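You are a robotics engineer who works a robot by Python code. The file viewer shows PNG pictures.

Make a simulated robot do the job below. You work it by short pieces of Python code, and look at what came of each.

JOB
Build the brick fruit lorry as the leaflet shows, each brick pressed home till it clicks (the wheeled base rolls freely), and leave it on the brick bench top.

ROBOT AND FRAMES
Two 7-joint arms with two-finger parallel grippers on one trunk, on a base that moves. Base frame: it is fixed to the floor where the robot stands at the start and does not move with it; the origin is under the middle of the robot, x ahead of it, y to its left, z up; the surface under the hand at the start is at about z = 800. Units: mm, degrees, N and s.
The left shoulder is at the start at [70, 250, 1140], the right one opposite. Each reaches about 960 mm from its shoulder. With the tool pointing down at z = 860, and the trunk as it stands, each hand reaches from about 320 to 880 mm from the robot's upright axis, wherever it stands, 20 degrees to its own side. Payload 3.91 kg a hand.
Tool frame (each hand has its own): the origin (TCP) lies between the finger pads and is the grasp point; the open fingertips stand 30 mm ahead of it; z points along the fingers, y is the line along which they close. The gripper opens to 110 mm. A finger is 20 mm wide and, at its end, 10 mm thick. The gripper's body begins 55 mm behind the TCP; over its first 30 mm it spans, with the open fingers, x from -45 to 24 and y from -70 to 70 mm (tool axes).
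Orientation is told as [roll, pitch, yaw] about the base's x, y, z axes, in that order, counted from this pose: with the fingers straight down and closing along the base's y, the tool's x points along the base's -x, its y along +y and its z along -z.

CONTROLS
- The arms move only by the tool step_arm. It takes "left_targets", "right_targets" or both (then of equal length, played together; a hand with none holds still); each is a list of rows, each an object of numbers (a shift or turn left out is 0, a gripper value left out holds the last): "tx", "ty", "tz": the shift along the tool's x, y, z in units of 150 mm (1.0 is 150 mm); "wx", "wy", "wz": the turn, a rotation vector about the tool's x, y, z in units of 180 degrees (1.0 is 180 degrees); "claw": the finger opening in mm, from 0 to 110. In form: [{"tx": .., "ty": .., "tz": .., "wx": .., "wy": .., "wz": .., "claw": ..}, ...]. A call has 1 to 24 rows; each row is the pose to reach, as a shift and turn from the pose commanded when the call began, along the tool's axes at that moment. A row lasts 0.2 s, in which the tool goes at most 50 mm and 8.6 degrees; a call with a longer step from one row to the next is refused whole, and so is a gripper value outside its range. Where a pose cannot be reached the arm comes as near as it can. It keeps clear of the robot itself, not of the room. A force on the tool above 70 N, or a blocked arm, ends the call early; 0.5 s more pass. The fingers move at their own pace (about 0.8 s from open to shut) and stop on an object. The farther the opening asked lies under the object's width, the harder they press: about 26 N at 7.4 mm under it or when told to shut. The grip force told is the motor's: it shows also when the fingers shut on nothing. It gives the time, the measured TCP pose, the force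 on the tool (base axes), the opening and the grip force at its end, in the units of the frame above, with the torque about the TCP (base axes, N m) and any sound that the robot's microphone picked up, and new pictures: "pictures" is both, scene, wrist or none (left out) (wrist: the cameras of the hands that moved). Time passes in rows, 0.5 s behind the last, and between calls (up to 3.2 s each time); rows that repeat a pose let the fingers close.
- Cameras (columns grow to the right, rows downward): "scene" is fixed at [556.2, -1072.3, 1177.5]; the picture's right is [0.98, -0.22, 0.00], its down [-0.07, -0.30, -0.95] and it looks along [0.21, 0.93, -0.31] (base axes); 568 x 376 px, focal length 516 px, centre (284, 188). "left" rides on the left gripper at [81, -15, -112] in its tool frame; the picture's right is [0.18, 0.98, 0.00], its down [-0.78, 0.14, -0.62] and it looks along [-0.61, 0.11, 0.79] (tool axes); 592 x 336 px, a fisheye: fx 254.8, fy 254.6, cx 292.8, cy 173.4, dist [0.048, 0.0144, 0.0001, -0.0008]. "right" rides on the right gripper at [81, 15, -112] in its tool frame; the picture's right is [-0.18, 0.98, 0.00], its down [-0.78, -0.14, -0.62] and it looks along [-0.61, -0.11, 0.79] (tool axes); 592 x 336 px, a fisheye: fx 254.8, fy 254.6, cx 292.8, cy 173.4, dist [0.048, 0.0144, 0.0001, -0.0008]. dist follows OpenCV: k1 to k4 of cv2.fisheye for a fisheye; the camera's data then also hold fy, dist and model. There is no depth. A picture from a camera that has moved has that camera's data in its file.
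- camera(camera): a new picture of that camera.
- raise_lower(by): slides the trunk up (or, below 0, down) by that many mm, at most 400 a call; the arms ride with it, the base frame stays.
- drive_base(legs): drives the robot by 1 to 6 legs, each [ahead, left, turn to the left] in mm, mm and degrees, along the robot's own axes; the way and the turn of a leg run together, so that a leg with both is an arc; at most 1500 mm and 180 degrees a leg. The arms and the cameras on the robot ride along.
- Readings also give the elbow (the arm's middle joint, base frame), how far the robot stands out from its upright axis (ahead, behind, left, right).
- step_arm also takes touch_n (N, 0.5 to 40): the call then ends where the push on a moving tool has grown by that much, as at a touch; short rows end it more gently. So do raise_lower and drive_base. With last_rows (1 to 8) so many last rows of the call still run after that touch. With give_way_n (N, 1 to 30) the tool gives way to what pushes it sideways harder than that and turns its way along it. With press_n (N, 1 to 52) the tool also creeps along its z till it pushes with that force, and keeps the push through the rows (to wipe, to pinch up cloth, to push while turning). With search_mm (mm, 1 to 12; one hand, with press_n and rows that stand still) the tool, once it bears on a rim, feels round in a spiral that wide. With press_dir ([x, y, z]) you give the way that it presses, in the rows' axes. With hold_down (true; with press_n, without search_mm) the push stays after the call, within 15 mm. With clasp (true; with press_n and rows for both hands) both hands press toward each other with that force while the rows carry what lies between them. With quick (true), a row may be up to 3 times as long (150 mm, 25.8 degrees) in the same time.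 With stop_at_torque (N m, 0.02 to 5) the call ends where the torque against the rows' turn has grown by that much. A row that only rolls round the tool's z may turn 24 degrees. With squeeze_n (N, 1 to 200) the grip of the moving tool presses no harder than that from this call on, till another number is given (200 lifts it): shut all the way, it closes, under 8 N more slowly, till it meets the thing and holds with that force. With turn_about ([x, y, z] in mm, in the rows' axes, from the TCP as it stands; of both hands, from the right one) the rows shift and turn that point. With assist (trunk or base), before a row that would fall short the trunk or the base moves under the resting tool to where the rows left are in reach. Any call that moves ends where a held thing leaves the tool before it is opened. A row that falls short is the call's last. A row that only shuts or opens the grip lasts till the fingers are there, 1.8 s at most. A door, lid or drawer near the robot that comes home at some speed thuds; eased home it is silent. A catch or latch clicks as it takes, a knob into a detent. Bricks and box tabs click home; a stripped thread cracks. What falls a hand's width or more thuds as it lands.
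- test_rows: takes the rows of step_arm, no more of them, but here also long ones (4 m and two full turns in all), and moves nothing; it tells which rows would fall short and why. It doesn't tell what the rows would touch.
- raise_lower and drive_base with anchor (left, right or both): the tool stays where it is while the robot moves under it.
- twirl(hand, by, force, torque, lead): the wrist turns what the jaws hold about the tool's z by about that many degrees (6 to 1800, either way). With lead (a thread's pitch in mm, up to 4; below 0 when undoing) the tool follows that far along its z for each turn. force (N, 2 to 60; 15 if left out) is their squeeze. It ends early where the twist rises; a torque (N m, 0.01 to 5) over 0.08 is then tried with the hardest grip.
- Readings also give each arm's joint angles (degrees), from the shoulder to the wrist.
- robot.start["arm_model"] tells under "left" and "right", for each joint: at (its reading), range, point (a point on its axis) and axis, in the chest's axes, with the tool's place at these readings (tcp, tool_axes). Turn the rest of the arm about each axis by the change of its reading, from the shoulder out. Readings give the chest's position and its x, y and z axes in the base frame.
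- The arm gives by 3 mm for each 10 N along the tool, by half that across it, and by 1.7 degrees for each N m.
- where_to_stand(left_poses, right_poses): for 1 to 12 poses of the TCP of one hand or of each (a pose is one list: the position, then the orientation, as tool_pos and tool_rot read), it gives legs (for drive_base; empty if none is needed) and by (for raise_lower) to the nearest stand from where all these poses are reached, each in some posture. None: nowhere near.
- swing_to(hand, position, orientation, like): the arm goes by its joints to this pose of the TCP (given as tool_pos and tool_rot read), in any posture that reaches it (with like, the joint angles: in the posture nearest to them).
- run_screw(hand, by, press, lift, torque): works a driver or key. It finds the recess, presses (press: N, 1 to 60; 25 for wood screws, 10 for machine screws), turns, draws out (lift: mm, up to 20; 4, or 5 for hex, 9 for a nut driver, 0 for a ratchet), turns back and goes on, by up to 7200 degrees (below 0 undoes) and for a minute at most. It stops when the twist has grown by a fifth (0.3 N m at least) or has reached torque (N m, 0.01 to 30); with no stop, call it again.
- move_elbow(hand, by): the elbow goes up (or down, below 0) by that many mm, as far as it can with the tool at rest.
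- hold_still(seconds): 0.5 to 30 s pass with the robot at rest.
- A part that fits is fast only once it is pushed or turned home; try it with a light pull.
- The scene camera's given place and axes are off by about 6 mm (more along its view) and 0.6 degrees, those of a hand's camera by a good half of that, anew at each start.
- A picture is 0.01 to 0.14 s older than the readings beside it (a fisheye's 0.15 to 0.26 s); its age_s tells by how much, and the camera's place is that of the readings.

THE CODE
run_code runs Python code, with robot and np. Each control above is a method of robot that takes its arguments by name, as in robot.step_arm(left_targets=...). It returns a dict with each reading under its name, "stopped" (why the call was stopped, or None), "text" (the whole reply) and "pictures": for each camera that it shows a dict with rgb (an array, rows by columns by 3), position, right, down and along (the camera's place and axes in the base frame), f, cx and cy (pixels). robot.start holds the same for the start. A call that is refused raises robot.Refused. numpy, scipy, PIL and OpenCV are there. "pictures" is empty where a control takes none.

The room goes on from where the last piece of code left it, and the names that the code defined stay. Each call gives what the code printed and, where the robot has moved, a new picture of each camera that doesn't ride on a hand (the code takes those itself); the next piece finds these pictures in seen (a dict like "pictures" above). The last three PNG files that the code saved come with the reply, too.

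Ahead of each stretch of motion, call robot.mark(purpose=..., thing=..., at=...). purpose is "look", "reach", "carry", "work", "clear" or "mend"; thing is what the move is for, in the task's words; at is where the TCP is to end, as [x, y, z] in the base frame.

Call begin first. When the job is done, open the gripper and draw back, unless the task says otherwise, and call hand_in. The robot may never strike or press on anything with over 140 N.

Request:
begin()

```text
The code runs in /workdir/runs/start0.
time_s: 0.0
left_tool_pos: [500.4, 17.3, 1100.8]
left_tool_rot: [0.0, 0.1, 0.0]
left_contact_force: [-0.2, -0.1, 0.0]
left_wrist_torque: [-0.01, -0.01, -0.02]
left_width: 110.2
left_grasp_force: 0.0
left_joint angles: [104.1, 21.6, -83.3, 103.4, -74.5, 98.3, -96.2]
left_elbow: [437.7, 379.7, 1234.2]
right_tool_pos: [542.5, -426.1, 1032.7]
right_tool_rot: [0.0, 0.1, 0.0]
right_contact_force: [-0.9, 0.9, -0.5]
right_wrist_torque: [0.02, 0.04, 0.04]
right_width: 110.1
right_grasp_force: 0.0
right_joint angles: [64.2, 63.0, -43.2, 103.9, -96.4, 115.1, -145.3]
right_elbow: [250.5, -599.4, 1069.4]
trunk travel left (down, up): [-575.0, 365.0]
robot x, y, heading: [-0.4, 1.8, -0.2]
stands out: [600.0, 290.0, 443.0, 685.0]
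chest position: [3.5, -1.3, 1139.0]
chest axes: [[1.0, 0.0, -0.0038], [0.0, 1.0, 0.0013], [0.0038, -0.0013, 1.0]]
at 0 s; pictures: scene
```

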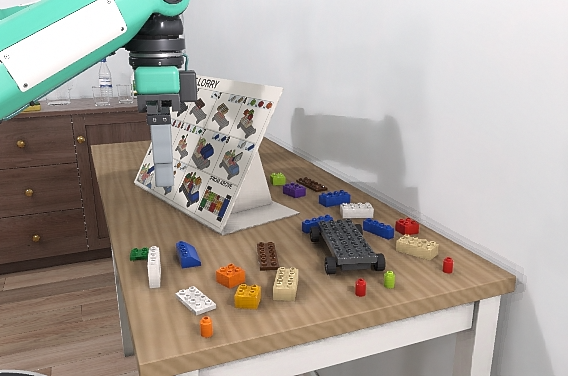

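```python
from PIL import Image
import cv2, json
print(robot.start.keys())
print(robot.start['text'])
print(robot.start['arm_model'])
P={}
for c in ['scene','left','right']:
    r=robot.camera(camera=c)
    p=r['pictures'][c]
    P[c]=p
    print(c,{k:v for k,v in p.items() if k!='rgb'})
    im=Image.fromarray(p['rgb']); im=im.resize((im.width*3,im.height*3),Image.LANCZOS); im.save(f'{c}0.png')
```

```text
dict_keys(['stopped', 'text', 'time_s', 'left_tool_pos', 'left_tool_rot', 'left_contact_force', 'left_wrist_torque', 'left_width', 'left_grasp_force', 'left_joint angles', 'left_elbow', 'right_tool_pos', 'right_tool_rot', 'right_contact_force', 'right_wrist_torque', 'right_width', 'right_grasp_force', 'right_joint angles', 'right_elbow', 'trunk travel left (down, up)', 'robot x, y, heading', 'stands out', 'chest position', 'chest axes', 'pictures', 'arm_model'])
time_s: 0.0
left_tool_pos: [500.4, 17.3, 1100.8]
left_tool_rot: [0.0, 0.1, 0.0]
left_contact_force: [-0.2, -0.1, 0.0]
left_wrist_torque: [-0.01, -0.01, -0.02]
left_width: 110.2
left_grasp_force: 0.0
left_joint angles: [104.1, 21.6, -83.3, 103.4, -74.5, 98.3, -96.2]
left_elbow: [437.7, 379.7, 1234.2]
right_tool_pos: [542.5, -426.1, 1032.7]
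right_tool_rot: [0.0, 0.1, 0.0]
right_contact_force: [-0.9, 0.9, -0.5]
right_wrist_torque: [0.02, 0.04, 0.04]
right_width: 110.1
right_grasp_force: 0.0
right_joint angles: [64.2, 63.0, -43.2, 103.9, -96.4, 115.1, -145.3]
right_elbow: [250.5, -599.4, 1069.4]
trunk travel left (down, up): [-575.0, 365.0]
robot x, y, heading: [-0.4, 1.8, -0.2]
stands out: [600.0, 290.0, 443.0, 685.0]
chest position: [3.5, -1.3, 1139.0]
chest axes: [[1.0, 0.0, -0.0038], [0.0, 1.0, 0.0013], [0.0038, -0.0013, 1.0]]
{'left': {'at': [104.13, 21.59, -83.26, 103.42, -74.46, 98.29, -96.21], 'range': [[-66.0, 170.0], [-23.0, 147.0], [-147.0, 147.0], [2.0, 144.0], [-164.0, 164.0], [-115.0, 115.0], [-172.0, 172.0]], 'point': [[65.7, 175.9, 0.4], [65.7, 251.5, 0.3], [173.8, 295.7, 27.8], [432.5, 380.3, 96.3], [464.2, 266.8, 119.1], [491.1, 19.4, 156.0], [491.5, 19.3, 101.0]], 'axis': [[0.0, -1.0, 0.0013], [-0.2478, 0.0013, 0.9688], [-0.9009, -0.3682, -0.2299], [0.2879, -0.1104, -0.9513], [-0.107, 0.9834, -0.1465], [0.994, 0.1091, 0.0065], [-0.0067, 0.0017, 1.0]], 'slides': [False, False, False, False, False, False, False], 'tcp': [492.4, 19.0, -34.0], 'tool_axes': [[-1.0, -0.001, -0.0067], [-0.001, 1.0, -0.0017], [0.0067, -0.0017, -1.0]]}, 'right': {'at': [64.17, 62.96, -43.2, 103.91, -96.38, 115.14, -145.26], 'range': [[-66.0, 170.0], [-23.0, 147.0], [-147.0, 147.0], [2.0, 144.0], [-164.0, 164.0], [-115.0, 115.0], [-172.0, 172.0]], 'point': [[65.7, -172.9, 0.8], [65.7, -248.5, 0.9], [114.8, -355.4, -22.5], [246.9, -598.6, -69.4], [346.8, -553.2, -20.5], [533.2, -423.2, 87.4], [533.6, -423.3, 32.4]], 'axis': [[0.0, -1.0, 0.0013], [-0.4323, -0.0012, -0.9017], [0.4099, -0.891, -0.1953], [-0.2895, -0.3302, 0.8984], [0.741, 0.5168, 0.4287], [-0.5699, 0.8217, -0.0053], [0.0066, -0.0019, -1.0]], 'slides': [False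, False, False, False, False, False, False], 'tcp': [534.5, -423.6, -102.6], 'tool_axes': [[-1.0, -0.0002, -0.0066], [-0.0002, 1.0, -0.0019], [0.0066, -0.0019, -1.0]]}}
scene {'position': array([  556.2, -1072.3,  1177.5]), 'right': array([ 0.9761, -0.2171,  0.    ]), 'down': array([-0.0662, -0.2978, -0.9523]), 'along': array([ 0.2068,  0.9296, -0.3051]), 'f': 516.5, 'cx': 284.0, 'cy': 188.0, 'age_s': 0.045}
left {'position': array([ 420.8,    1.3, 1212.5]), 'right': array([-1.785e-01,  9.839e-01,  7.000e-04]), 'down': array([0.7758, 0.1402, 0.6151]), 'along': array([ 0.6052,  0.1104, -0.7883]), 'f': 254.8, 'cx': 292.8, 'cy': 173.4, 'fy': 254.6, 'dist': array([ 0.048 ,  0.0144,  0.0001, -0.0008]), 'model': 'fisheye', 'age_s': 0.224}
right {'position': array([ 460.8, -411.3, 1143.4]), 'right': array([1.782e-01, 9.840e-01, 4.000e-04]), 'down': array([ 0.7769, -0.1409,  0.6137]), 'along': array([ 0.6039, -0.109 , -0.7895]), 'f': 254.8, 'cx': 292.8, 'cy': 173.4, 'fy': 254.6, 'dist': array([ 0.048 ,  0.0144,  0.0001, -0.0008]), 'model': 'fisheye', 'age_s': 0.203}
at 0 s; pictures: scene0.png, left0.png, right0.png
```

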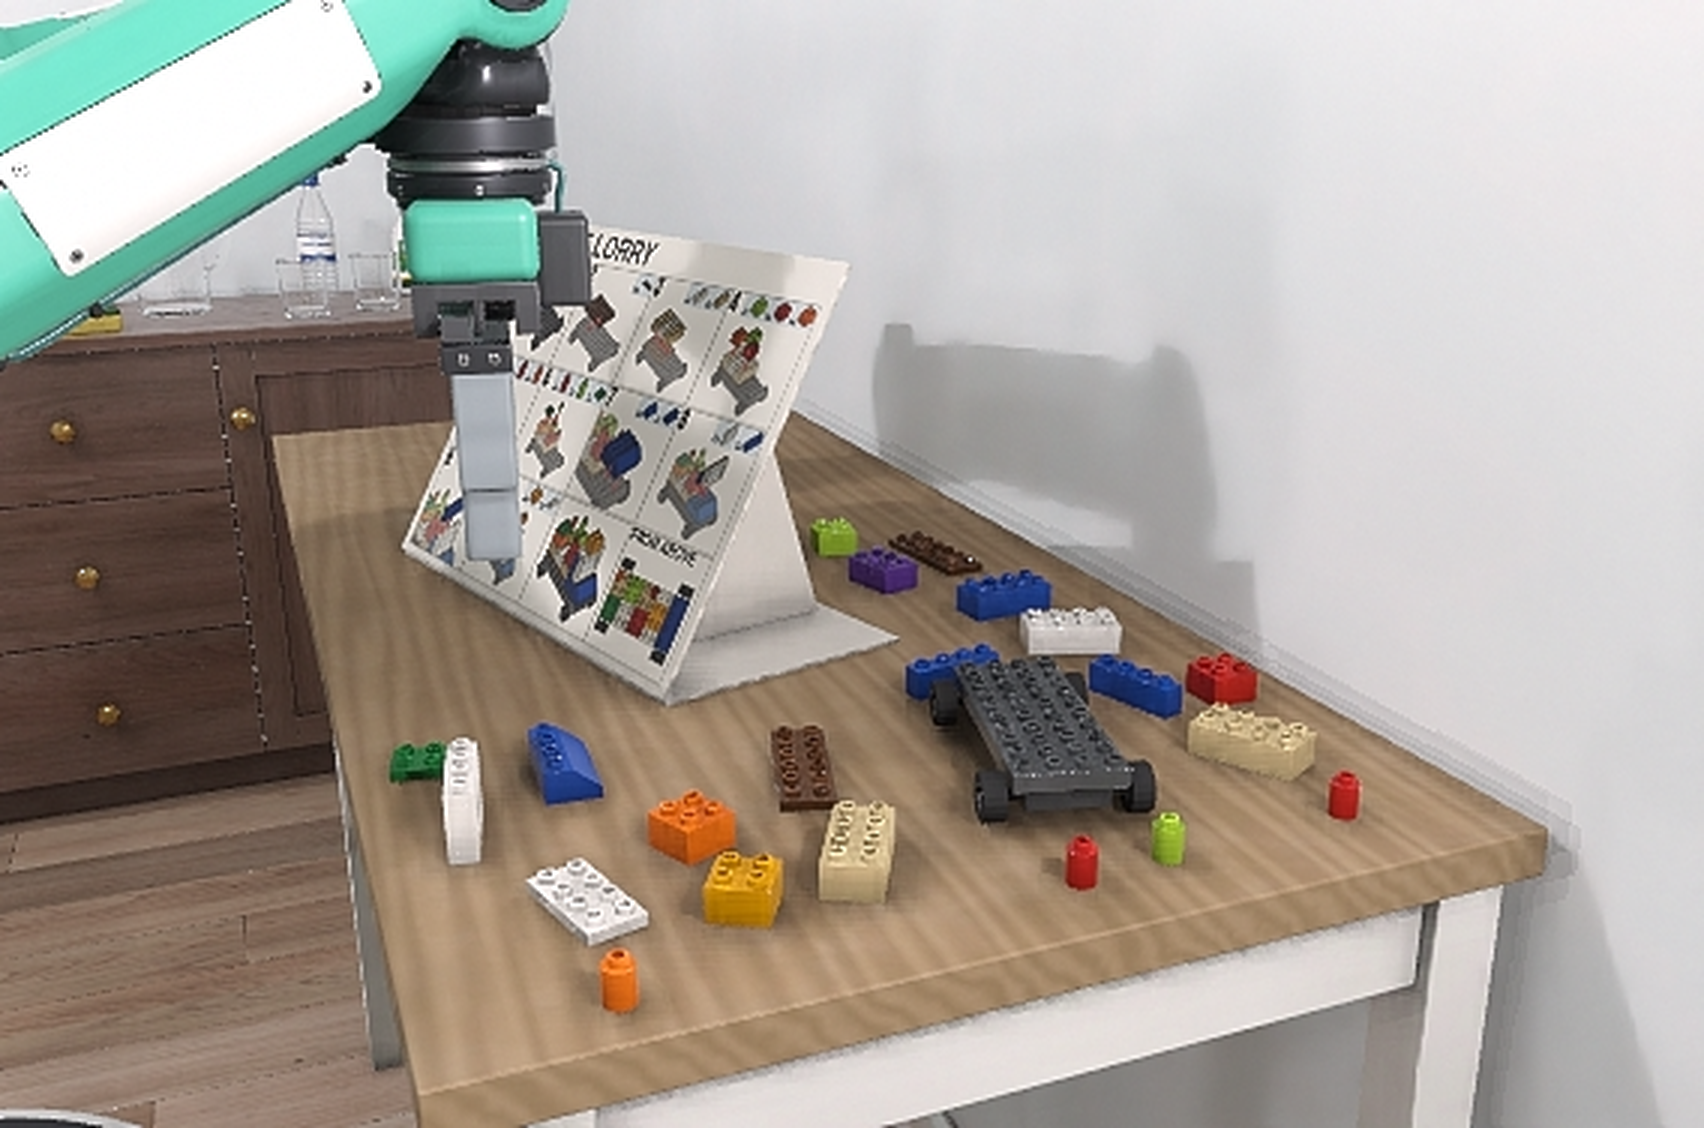

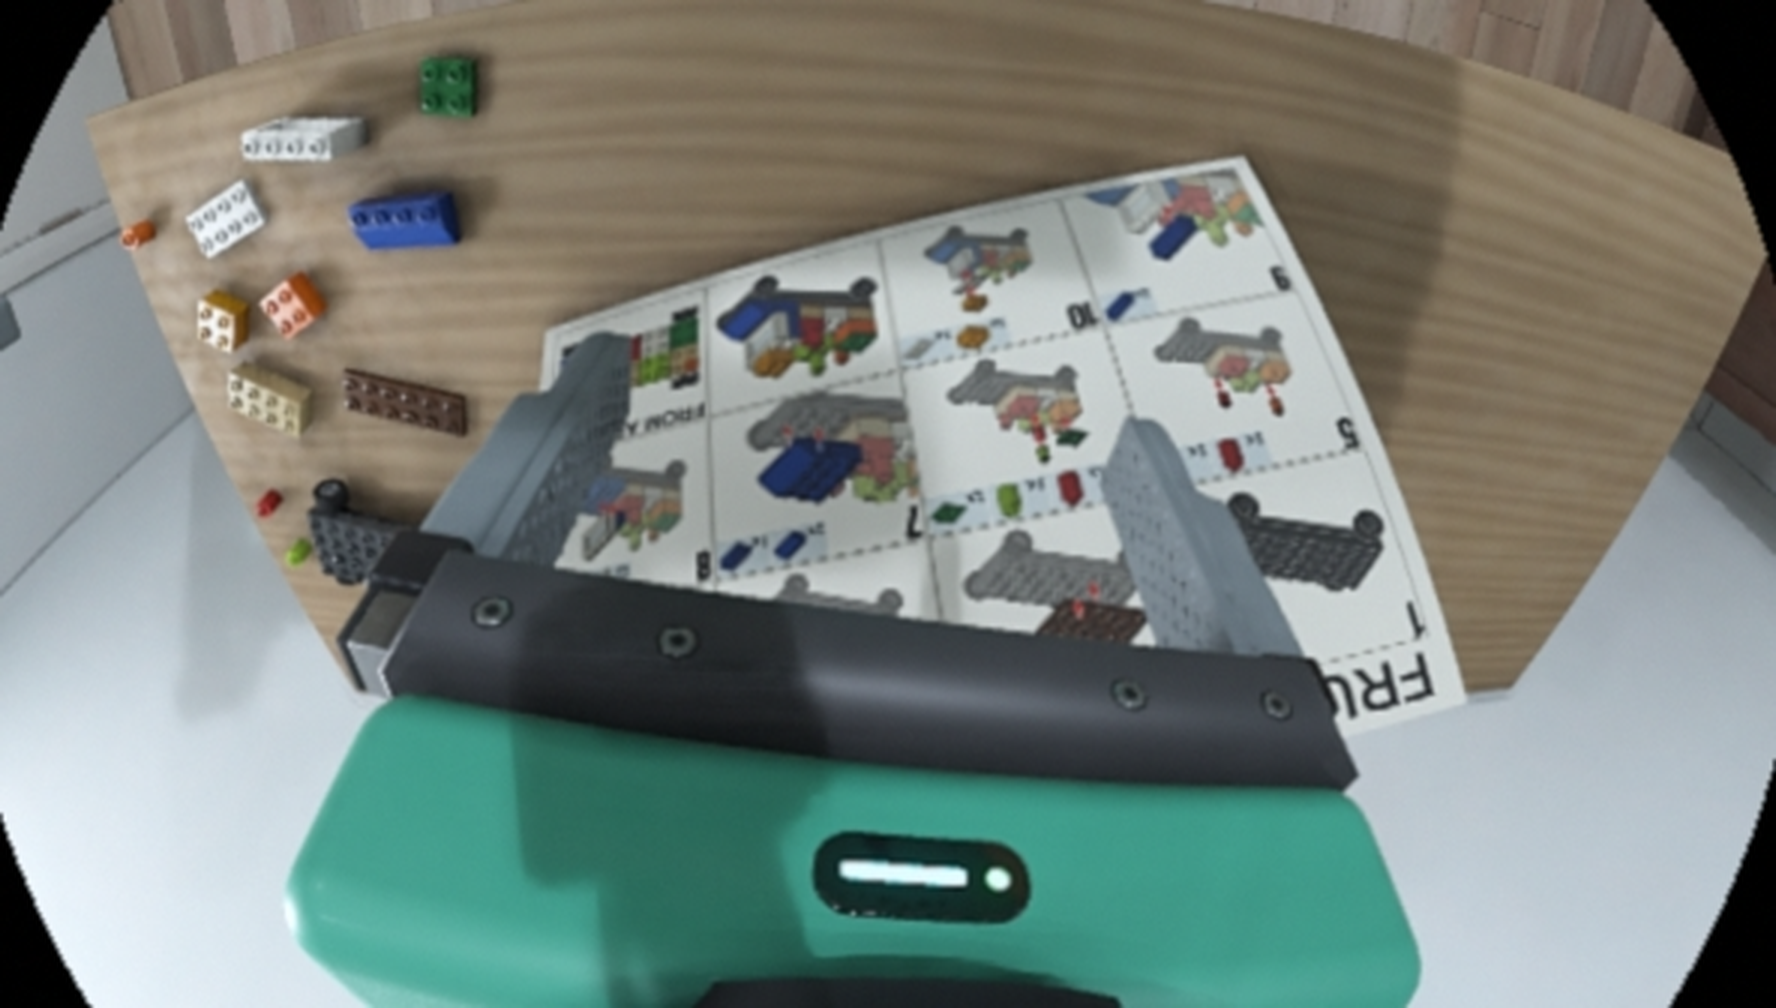

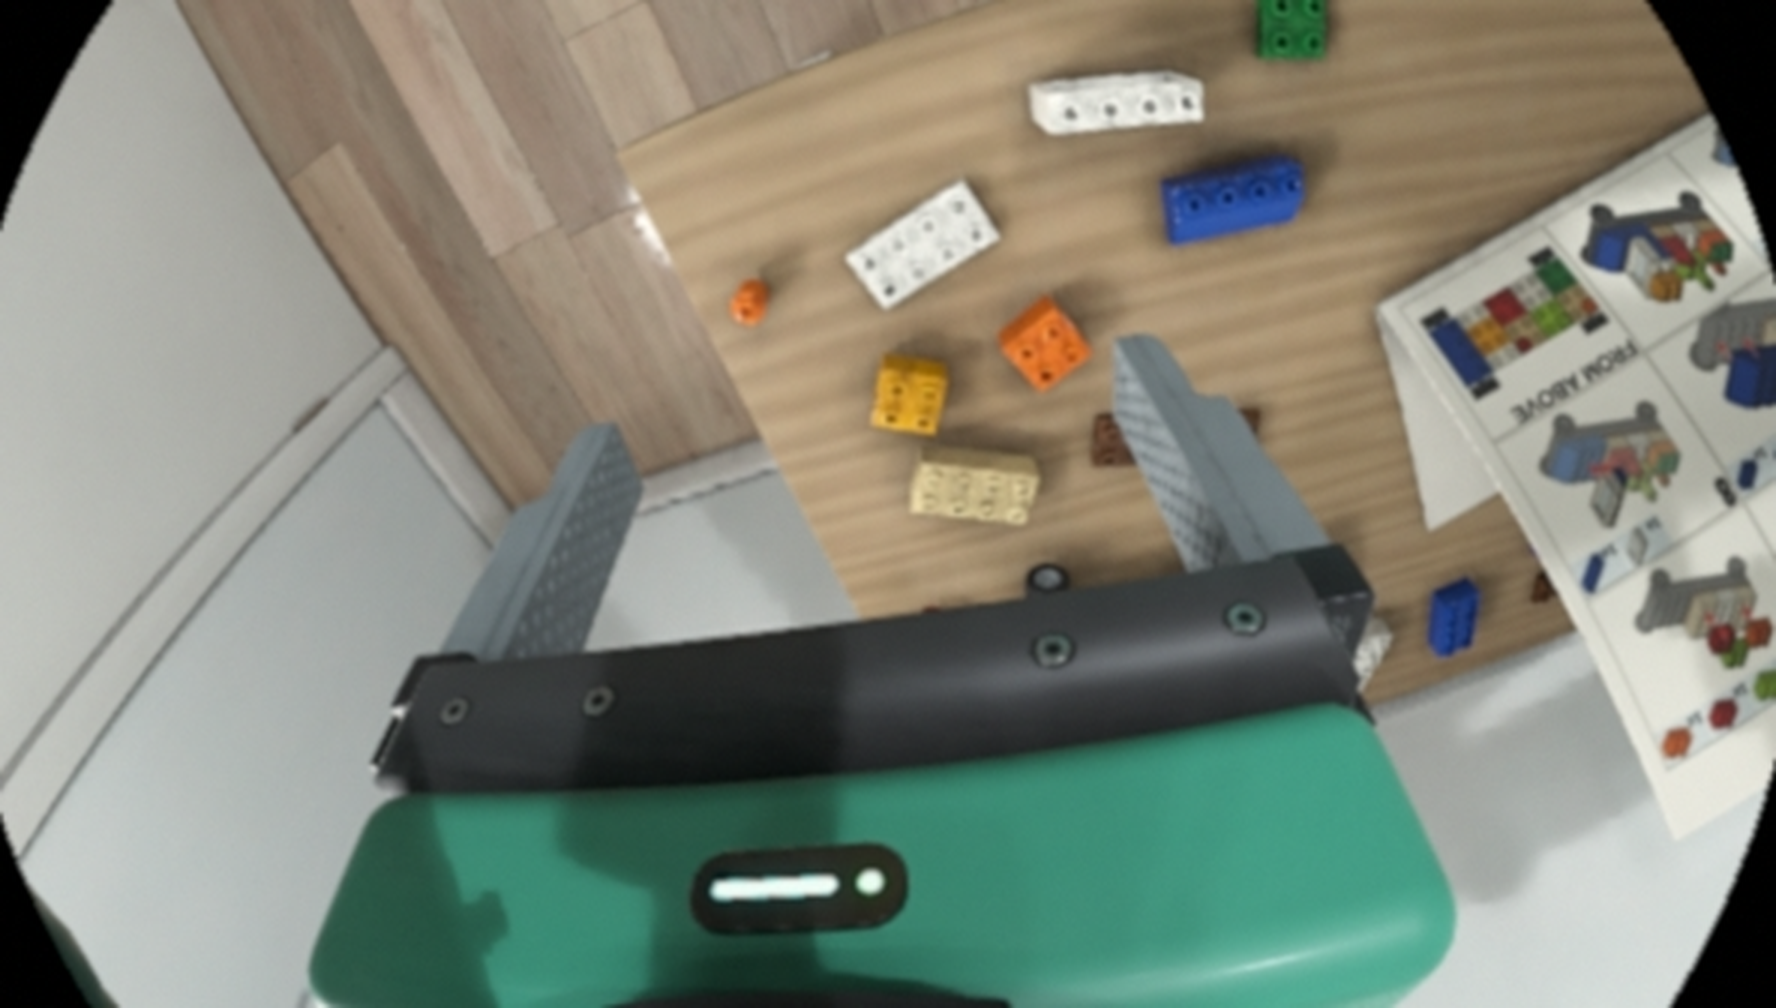

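```python
import time
from scipy.spatial.transform import Rotation as Rot
from scipy.optimize import least_squares
np.set_printoptions(precision=2,suppress=True,linewidth=150)
def camR(p): return np.array([p['right'],p['down'],p['along']]).T
def proj(p,X):
    X=np.asarray(X,float); sh=X.shape[:-1]; X=X.reshape(-1,3)
    c=(X-p['position'])@camR(p)
    if p.get('model')=='fisheye':
        r=np.hypot(c[:,0],c[:,1]); th=np.arctan2(r,c[:,2]); k=p['dist']
        td=th*(1+k[0]*th**2+k[1]*th**4+k[2]*th**6+k[3]*th**8)
        s=td/np.maximum(r,1e-9)
        u=p['f']*c[:,0]*s+p['cx']; v=p['fy']*c[:,1]*s+p['cy']
    else:
        u=p['f']*c[:,0]/c[:,2]+p['cx']; v=p['f']*c[:,1]/c[:,2]+p['cy']
    return np.stack([u,v],-1).reshape(sh+(2,))
def ray(p,uv):
    u,v=uv
    if p.get('model')=='fisheye':
        x=(u-p['cx'])/p['f']; y=(v-p['cy'])/p['fy']; td=np.hypot(x,y); th=td; k=p['dist']
        for i in range(20):
            th=th-(th*(1+k[0]*th**2+k[1]*th**4+k[2]*th**6+k[3]*th**8)-td)/(1+3*k[0]*th**2+5*k[1]*th**4+7*k[2]*th**6+9*k[3]*th**8)
        d=np.array([x/td*np.sin(th),y/td*np.sin(th),np.cos(th)])
    else:
        d=np.array([(u-p['cx'])/p['f'],(v-p['cy'])/p['f'],1]); d/=np.linalg.norm(d)
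    return camR(p)@d
def onz(p,uv,z):
    d=ray(p,uv); return p['position']+d*(z-p['position'][2])/d[2]
def tri(obs):
    A=np.zeros((3,3));b=np.zeros(3)
    for p,uv in obs:
        d=ray(p,uv);M=np.eye(3)-np.outer(d,d);A+=M;b+=M@p['position']
    X=np.linalg.solve(A,b)
    return X,[np.round(proj(p,X)-np.array(uv),1) for p,uv in obs]
def shot(c,n=4):
    ps=[robot.camera(camera=c)['pictures'][c] for i in range(n)]
    p=dict(ps[-1]); p['rgb']=np.mean([q['rgb'].astype(np.float32) for q in ps],0)
    return p
def u8(a): return np.clip(a,0,255).astype(np.uint8)
def save(a,name,s=1):
    im=Image.fromarray(u8(a))
    if s!=1: im=im.resize((int(im.width*s),int(im.height*s)),Image.LANCZOS)
    im.save(name)
def plane_view(p,O,ex,ey,w,h,res):
    # image with origin O, columns along ex, rows along ey
    xs=(np.arange(int(w/res))+.5)*res; ys=(np.arange(int(h/res))+.5)*res
    X=np.asarray(O)+xs[None,:,None]*np.asarray(ex)+ys[:,None,None]*np.asarray(ey)
    uv=proj(p,X).astype(np.float32)
    return cv2.remap(np.asarray(p['rgb'],np.float32),uv[...,0],uv[...,1],cv2.INTER_CUBIC)
t=time.time()
S0=shot('scene',8);L0=shot('left',8);R0=shot('right',8)
print(time.time()-t)
f=lambda x,y:((x+.5)/3-.5,(y+.5)/3-.5)
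print('leaf BL',tri([(S0,f(403,548)),(L0,f(1245,157))]))
print('leaf BR',tri([(S0,f(667,703)),(L0,f(547,330)),(R0,f(1377,312))]))
print('leaf TR',tri([(S0,f(850,263)),(R0,f(1676,838))]))
print('table corner',tri([(S0,f(421,1098)),(L0,f(88,120)),(R0,f(619,153))]))
print('orange round top',tri([(S0,f(619,955)),(L0,f(130,240)),(R0,f(745,312))]))
for nm,uv in dict(far_corner=(1545,828),far2=(275,435),wheelFL=(993,820),wheelFR=(1135,812),wheelBL=(945,725)).items(): print(nm,onz(S0,f(*uv),800))
save(S0['rgb'],'scene0.png',3)
```

```text
18.49740695953369
leaf BL (array([454.65, 214.2 , 796.42]), [array([-1.4,  0.3]), array([-0.4,  2. ])])
leaf BR (array([ 634.36, -169.19,  795.88]), [array([-1.6,  1.4]), array([-0.4,  2. ]), array([0.7, 0.1])])
leaf TR (array([ 769.5 , -103.06, 1058.17]), [array([-0.2,  1.1]), array([0.7, 1.4])])
table corner (array([ 500.52, -534.77,  791.86]), [array([-1.8,  2.1]), array([-1.7,  0.6]), array([3.1, 0.4])])
orange round top (array([ 581.68, -490.31,  815.8 ]), [array([-1.8,  3.3]), array([-2.2,  1.3]), array([ 3.8, -0. ])])
far_corner [1066.95 -439.73  800.  ]
far2 [301.82 663.58 800.  ]
wheelFL [ 788.43 -368.52  800.  ]
wheelFR [ 865.12 -376.12  800.  ]
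wheelBL [ 797.54 -243.29  800.  ]
at 0 s; pictures: scene0.png
```

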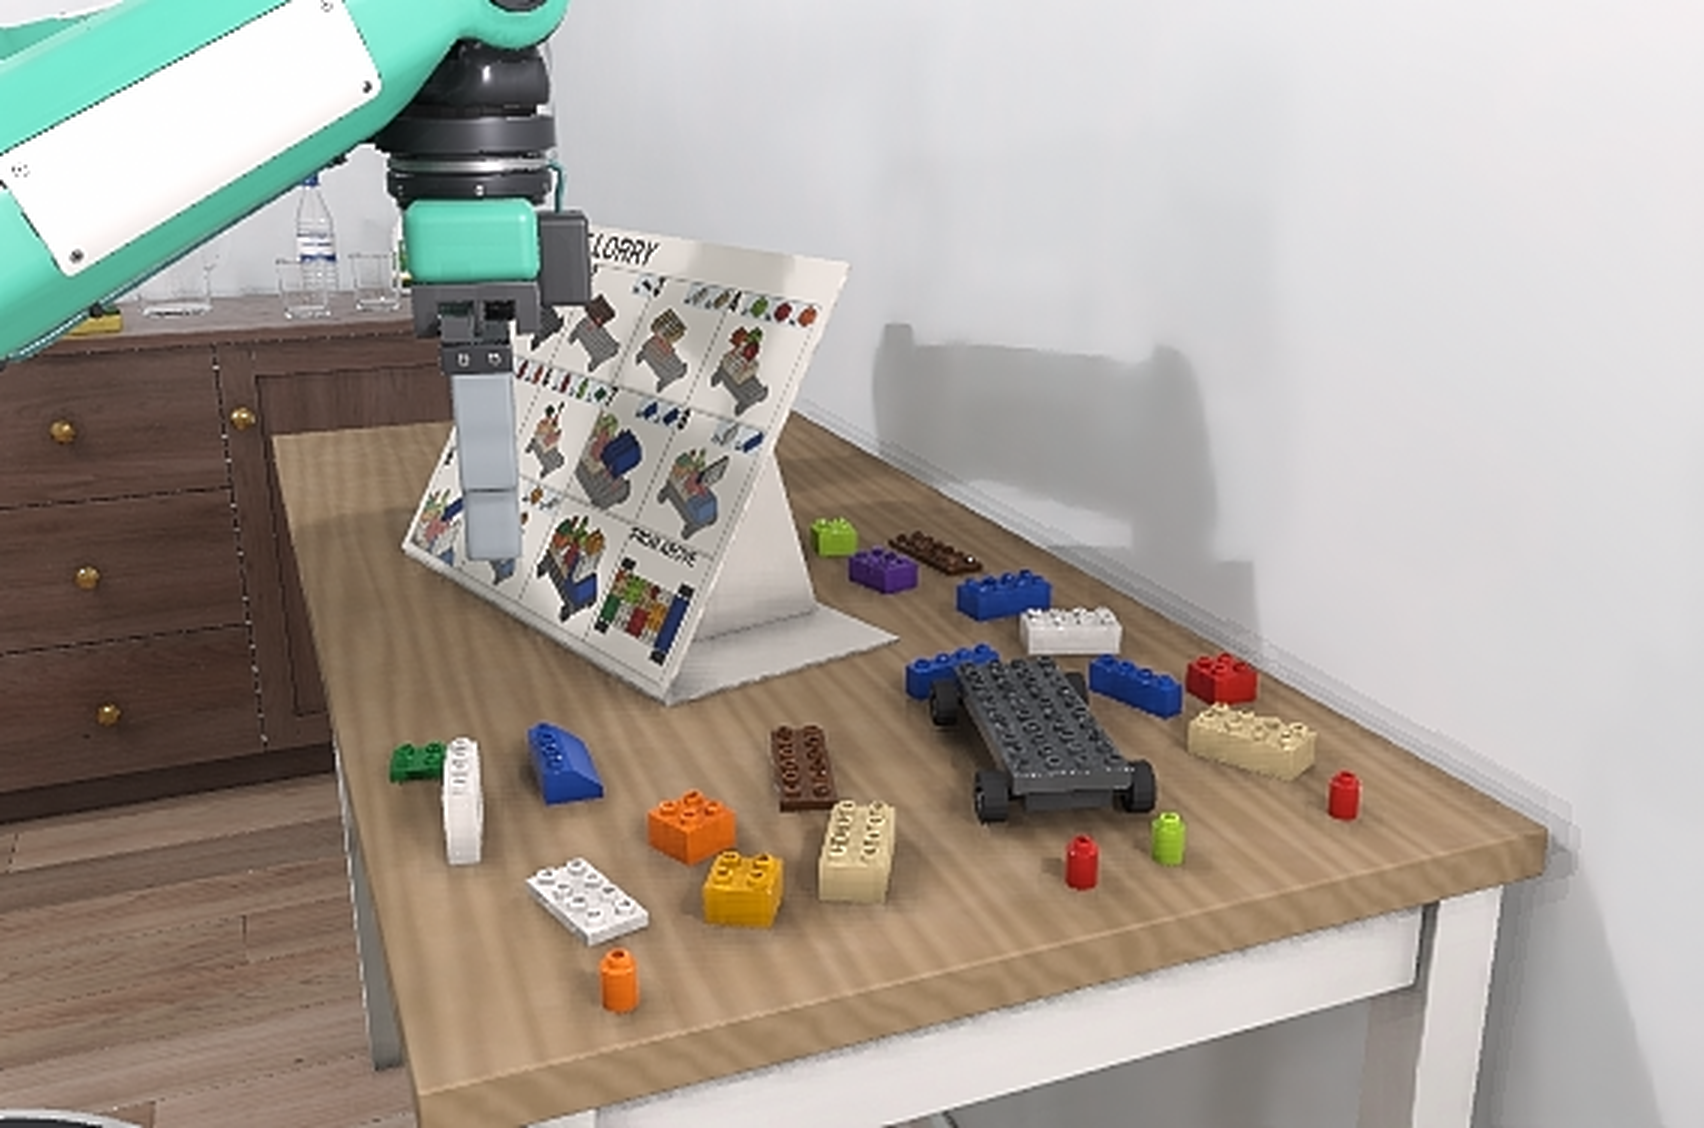

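```python
BL=np.array([454.65,214.2,797]);BR=np.array([634.36,-169.19,797]);TR=np.array([769.5,-103.06,1058.17])
lex=(BR-BL)/np.linalg.norm(BR-BL); lup=TR-BR; lup-=lex*(lup@lex); LH=np.linalg.norm(lup); lup/=LH; ln=np.cross(lex,lup); TL=BL+lup*LH
print(lex,lup,ln,LH,TL)
for nm,p in dict(L=L0,R=R0,S=S0).items():
    save(plane_view(p,TL-lex*5+lup*5,lex,-lup,435,312,0.27),f'leaf_{nm}.png')
```

```text
[ 0.42 -0.91  0.  ] [0.45 0.21 0.87] [-0.78 -0.37  0.5 ] 301.39576703141773 [ 590.86  278.05 1058.17]
at 0 s; pictures: leaf_L.png, leaf_R.png, leaf_S.png
```

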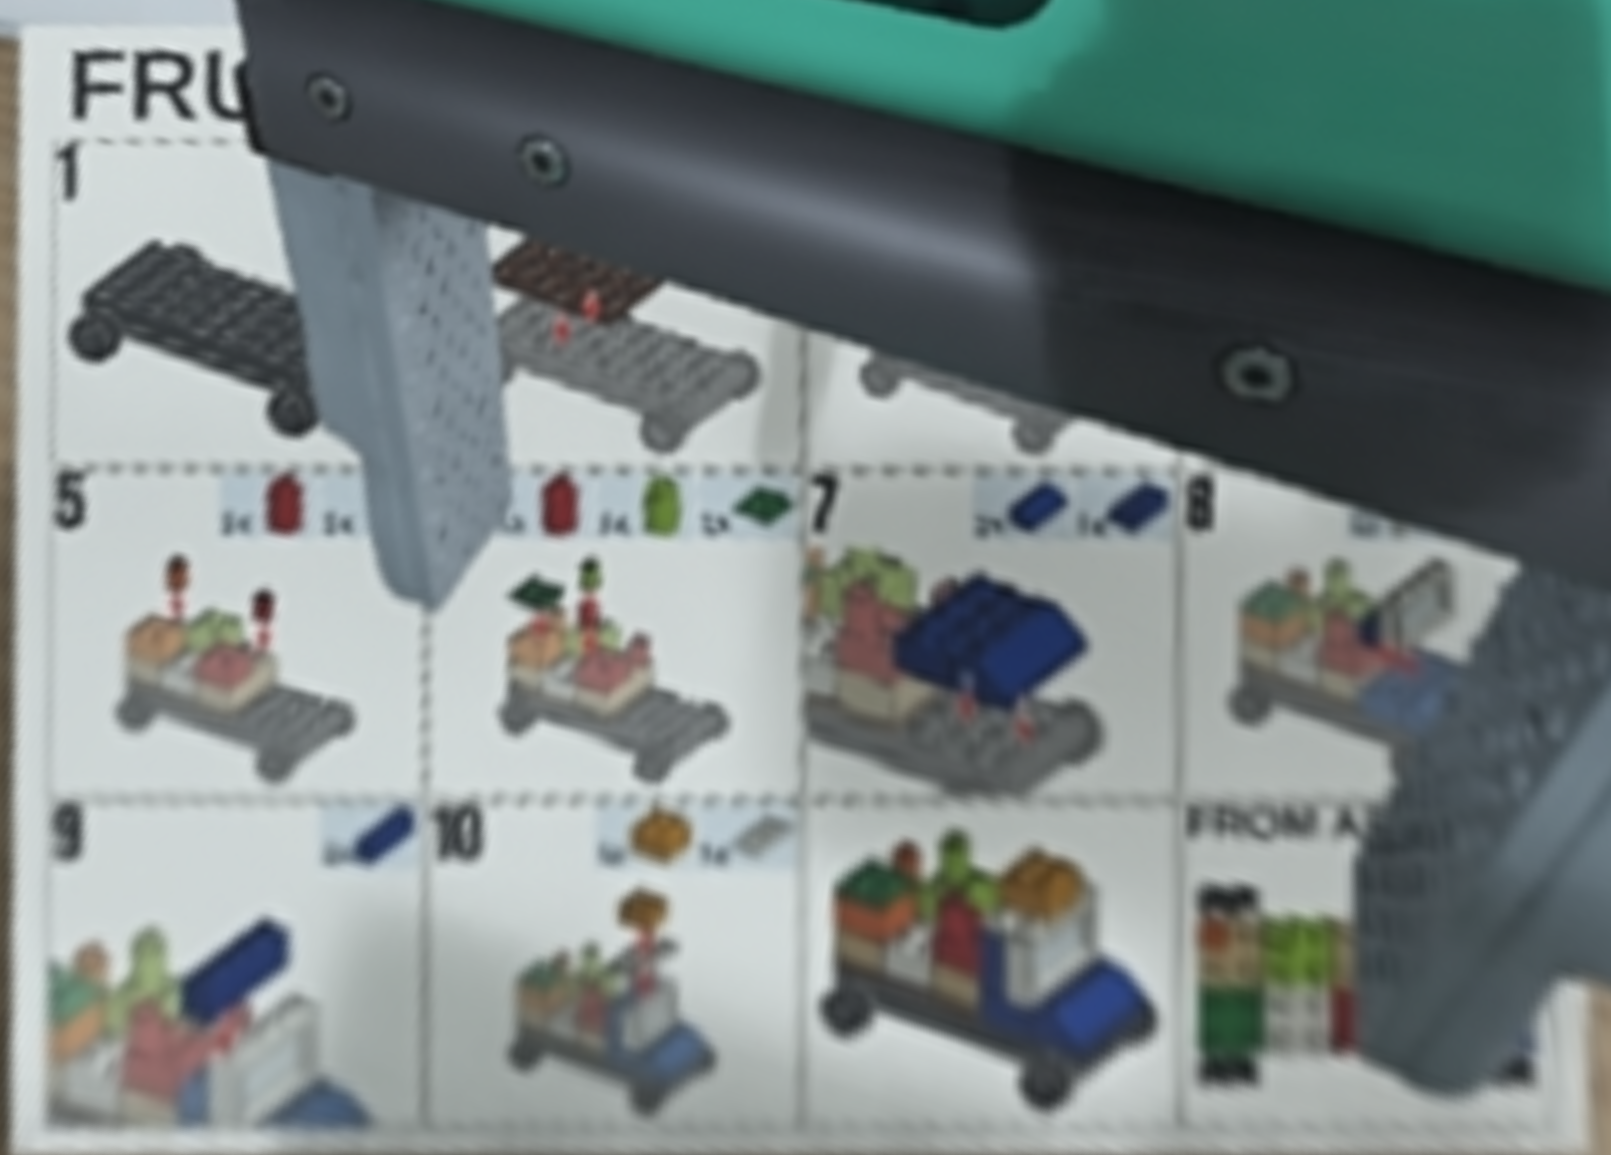

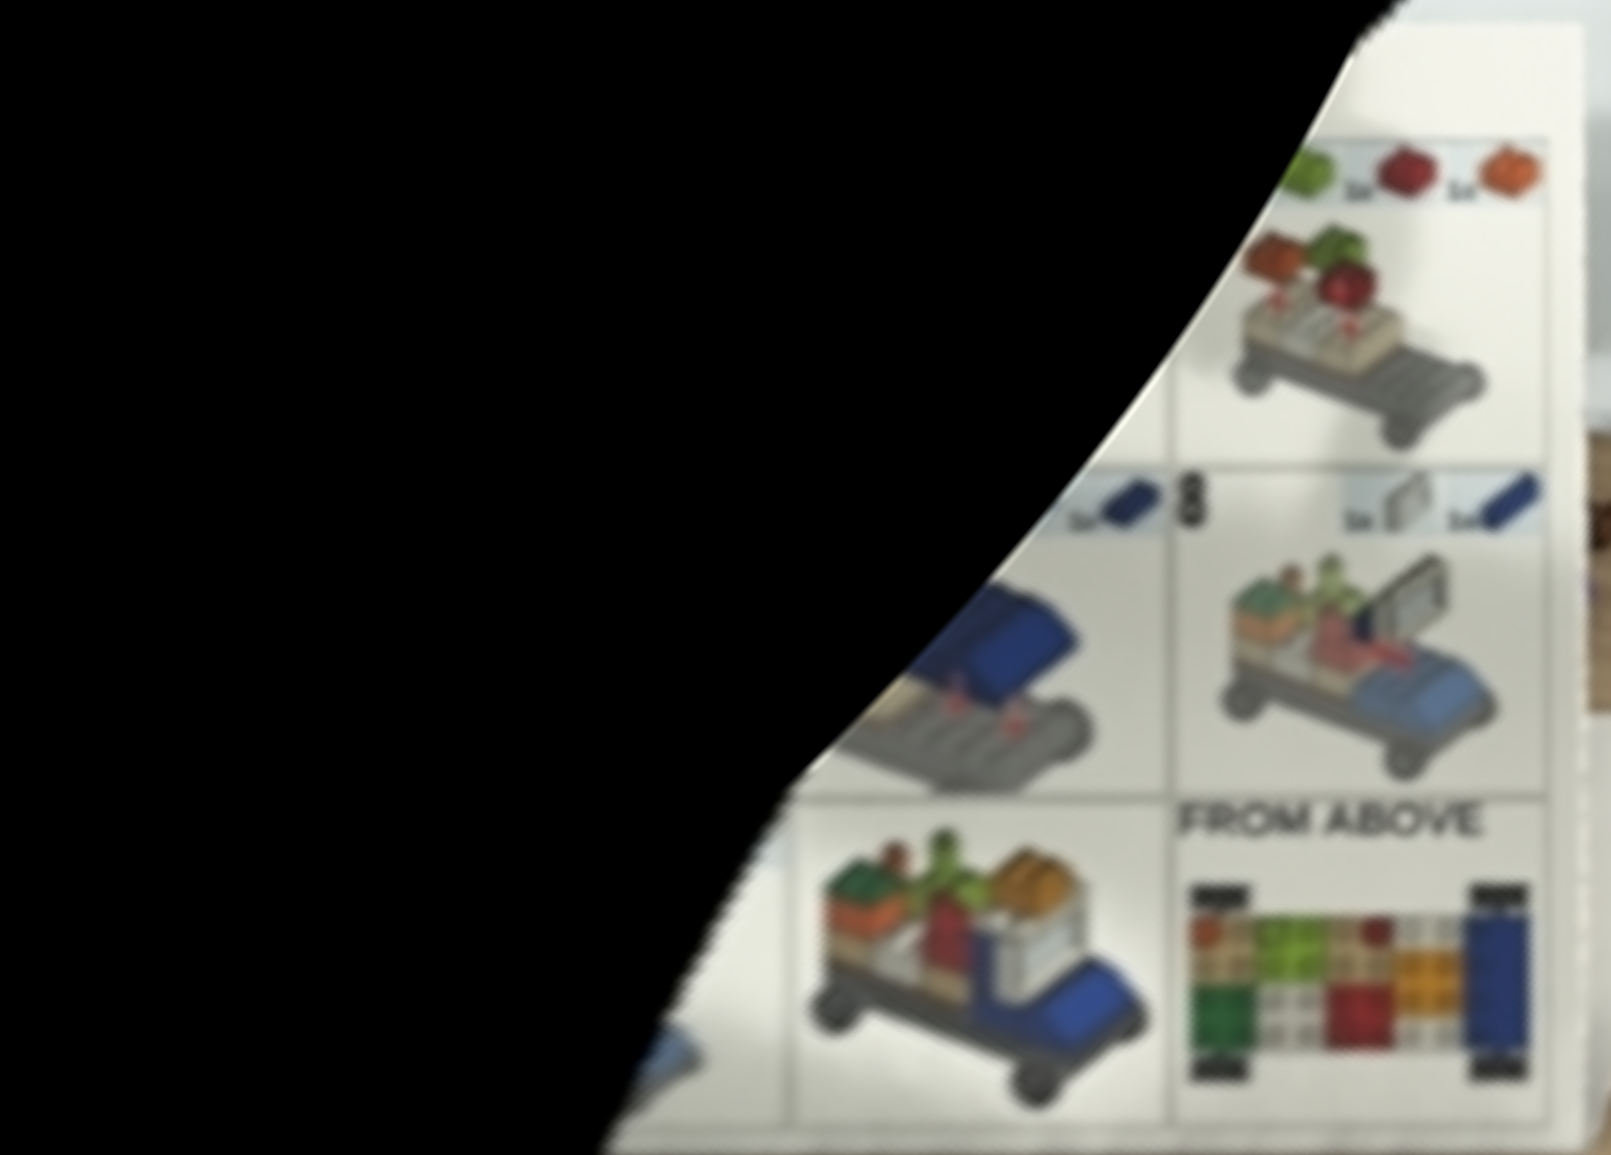

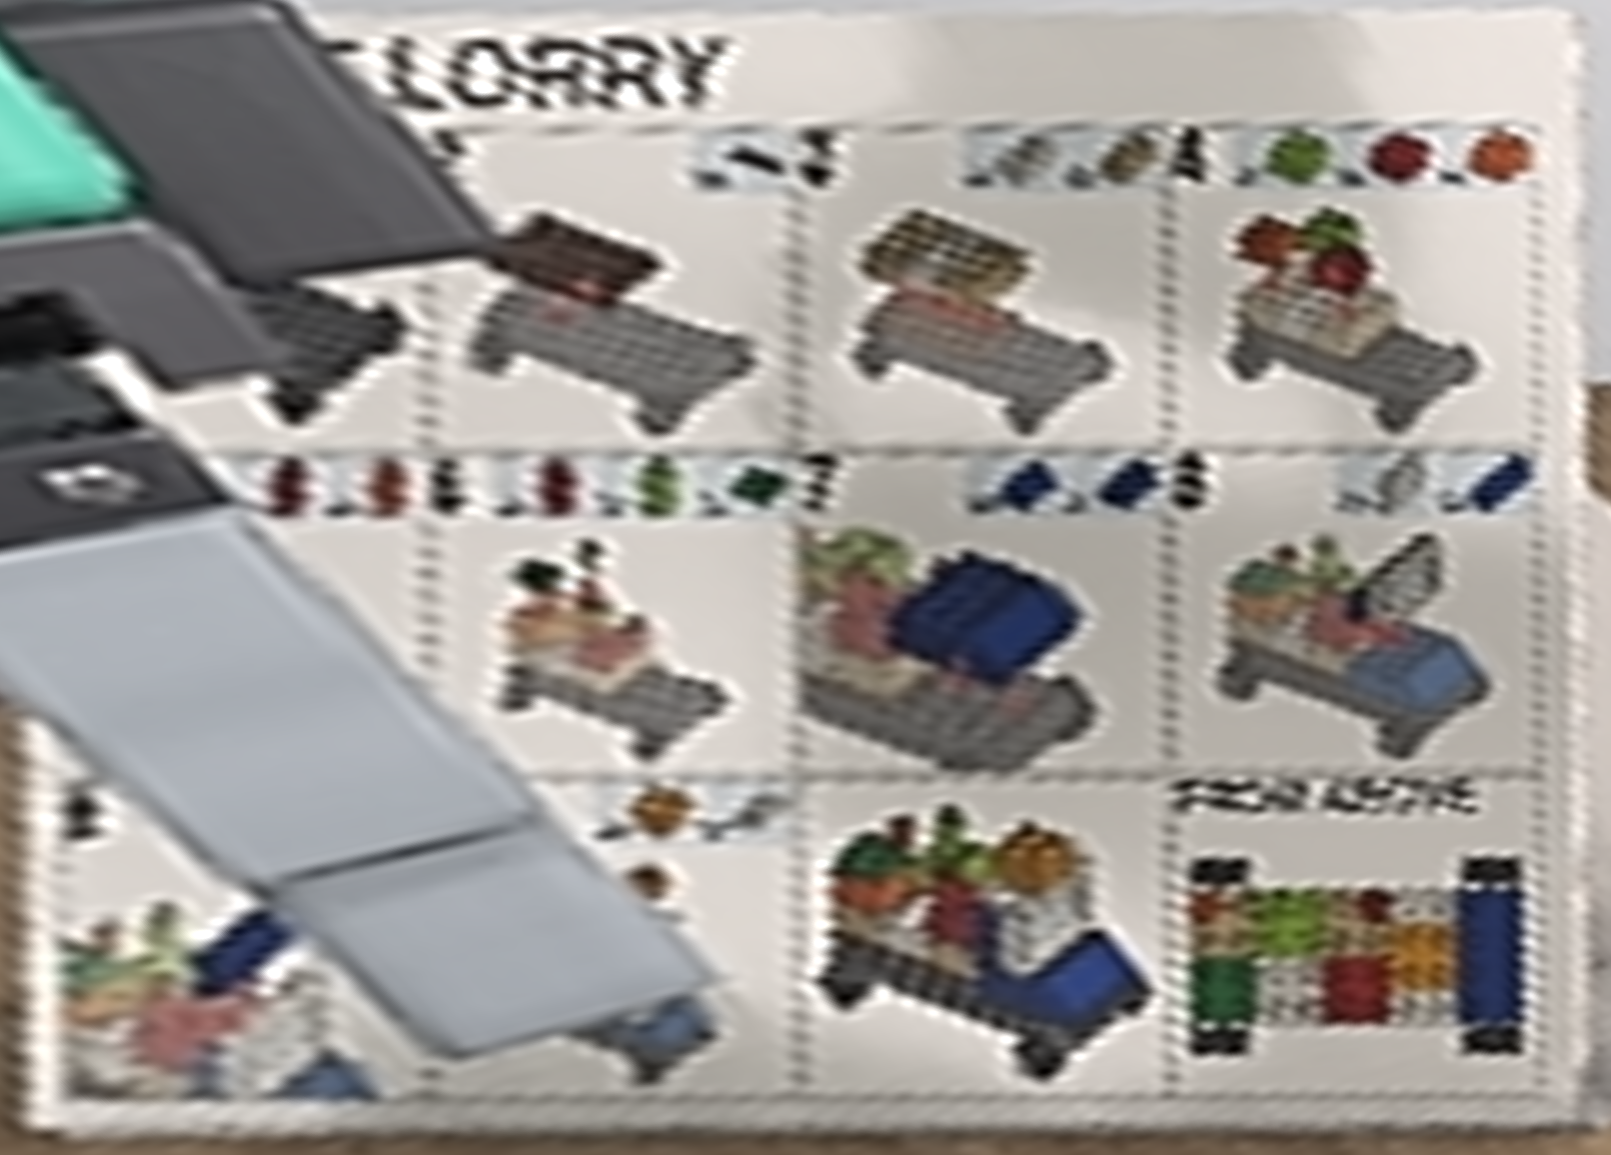

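```python
rough=dict(green=(422,762,4),window=(462,800,19),slope=(565,765,10),wplate=(588,900,4),oround=(619,983,10),orange=(692,828,10),yellow=(743,890,10),tan1=(857,850,10),brown1=(803,767,4),rround1=(1081,864,10),lround=(1168,840,10),rround2=(1344,796,10),tan2=(1251,743,10),red=(1222,679,10),blue1a=(1135,686,10),blue1b=(952,672,10),white=(1070,632,10),blue24=(1004,596,10),brown2=(935,553,4),purple=(883,571,10),lime=(834,538,10),base=(1037,718,28),standcorner=(898,638,0),standmid=(815,605,0))
RP={}
for k,(x,y,h) in rough.items():
    RP[k]=onz(S0,f(x,y),797+h); print(k,RP[k])
top=plane_view(S0,[1100,350,805],[0,-1,0],[-1,0,0],950,700,0.6)
save(top,'top.png')
save(S0['rgb'][160:290,260:470],'crop.png',8)
```

```text
green [ 491.6  -231.15  801.  ]
window [ 516.35 -317.    816.  ]
slope [ 570.77 -265.96  807.  ]
wplate [ 575.03 -407.44  801.  ]
oround [ 583.58 -490.8   807.  ]
orange [ 630.93 -356.59  807.  ]
yellow [ 646.92 -424.6   807.  ]
tan1 [ 708.29 -397.84  807.  ]
brown1 [ 702.39 -284.84  801.  ]
rround1 [ 812.1  -435.53  807.  ]
lround [ 863.69 -421.64  807.  ]
rround2 [ 975.73 -395.72  807.  ]
tan2 [ 958.36 -321.79  807.  ]
red [ 985.18 -226.95  807.  ]
blue1a [ 926.51 -225.94  807.  ]
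blue1b [ 820.54 -178.01  807.  ]
white [ 920.66 -123.98  807.  ]
blue24 [899.78 -40.78 807.  ]
brown2 [883.69  91.65 801.  ]
purple [826.7   36.66 807.  ]
lime [807.88 131.58 807.  ]
base [ 835.43 -300.05  825.  ]
standcorner [808.47 -83.7  797.  ]
standmid [765.28  -2.14 797.  ]
at 0 s; pictures: top.png, crop.png
```

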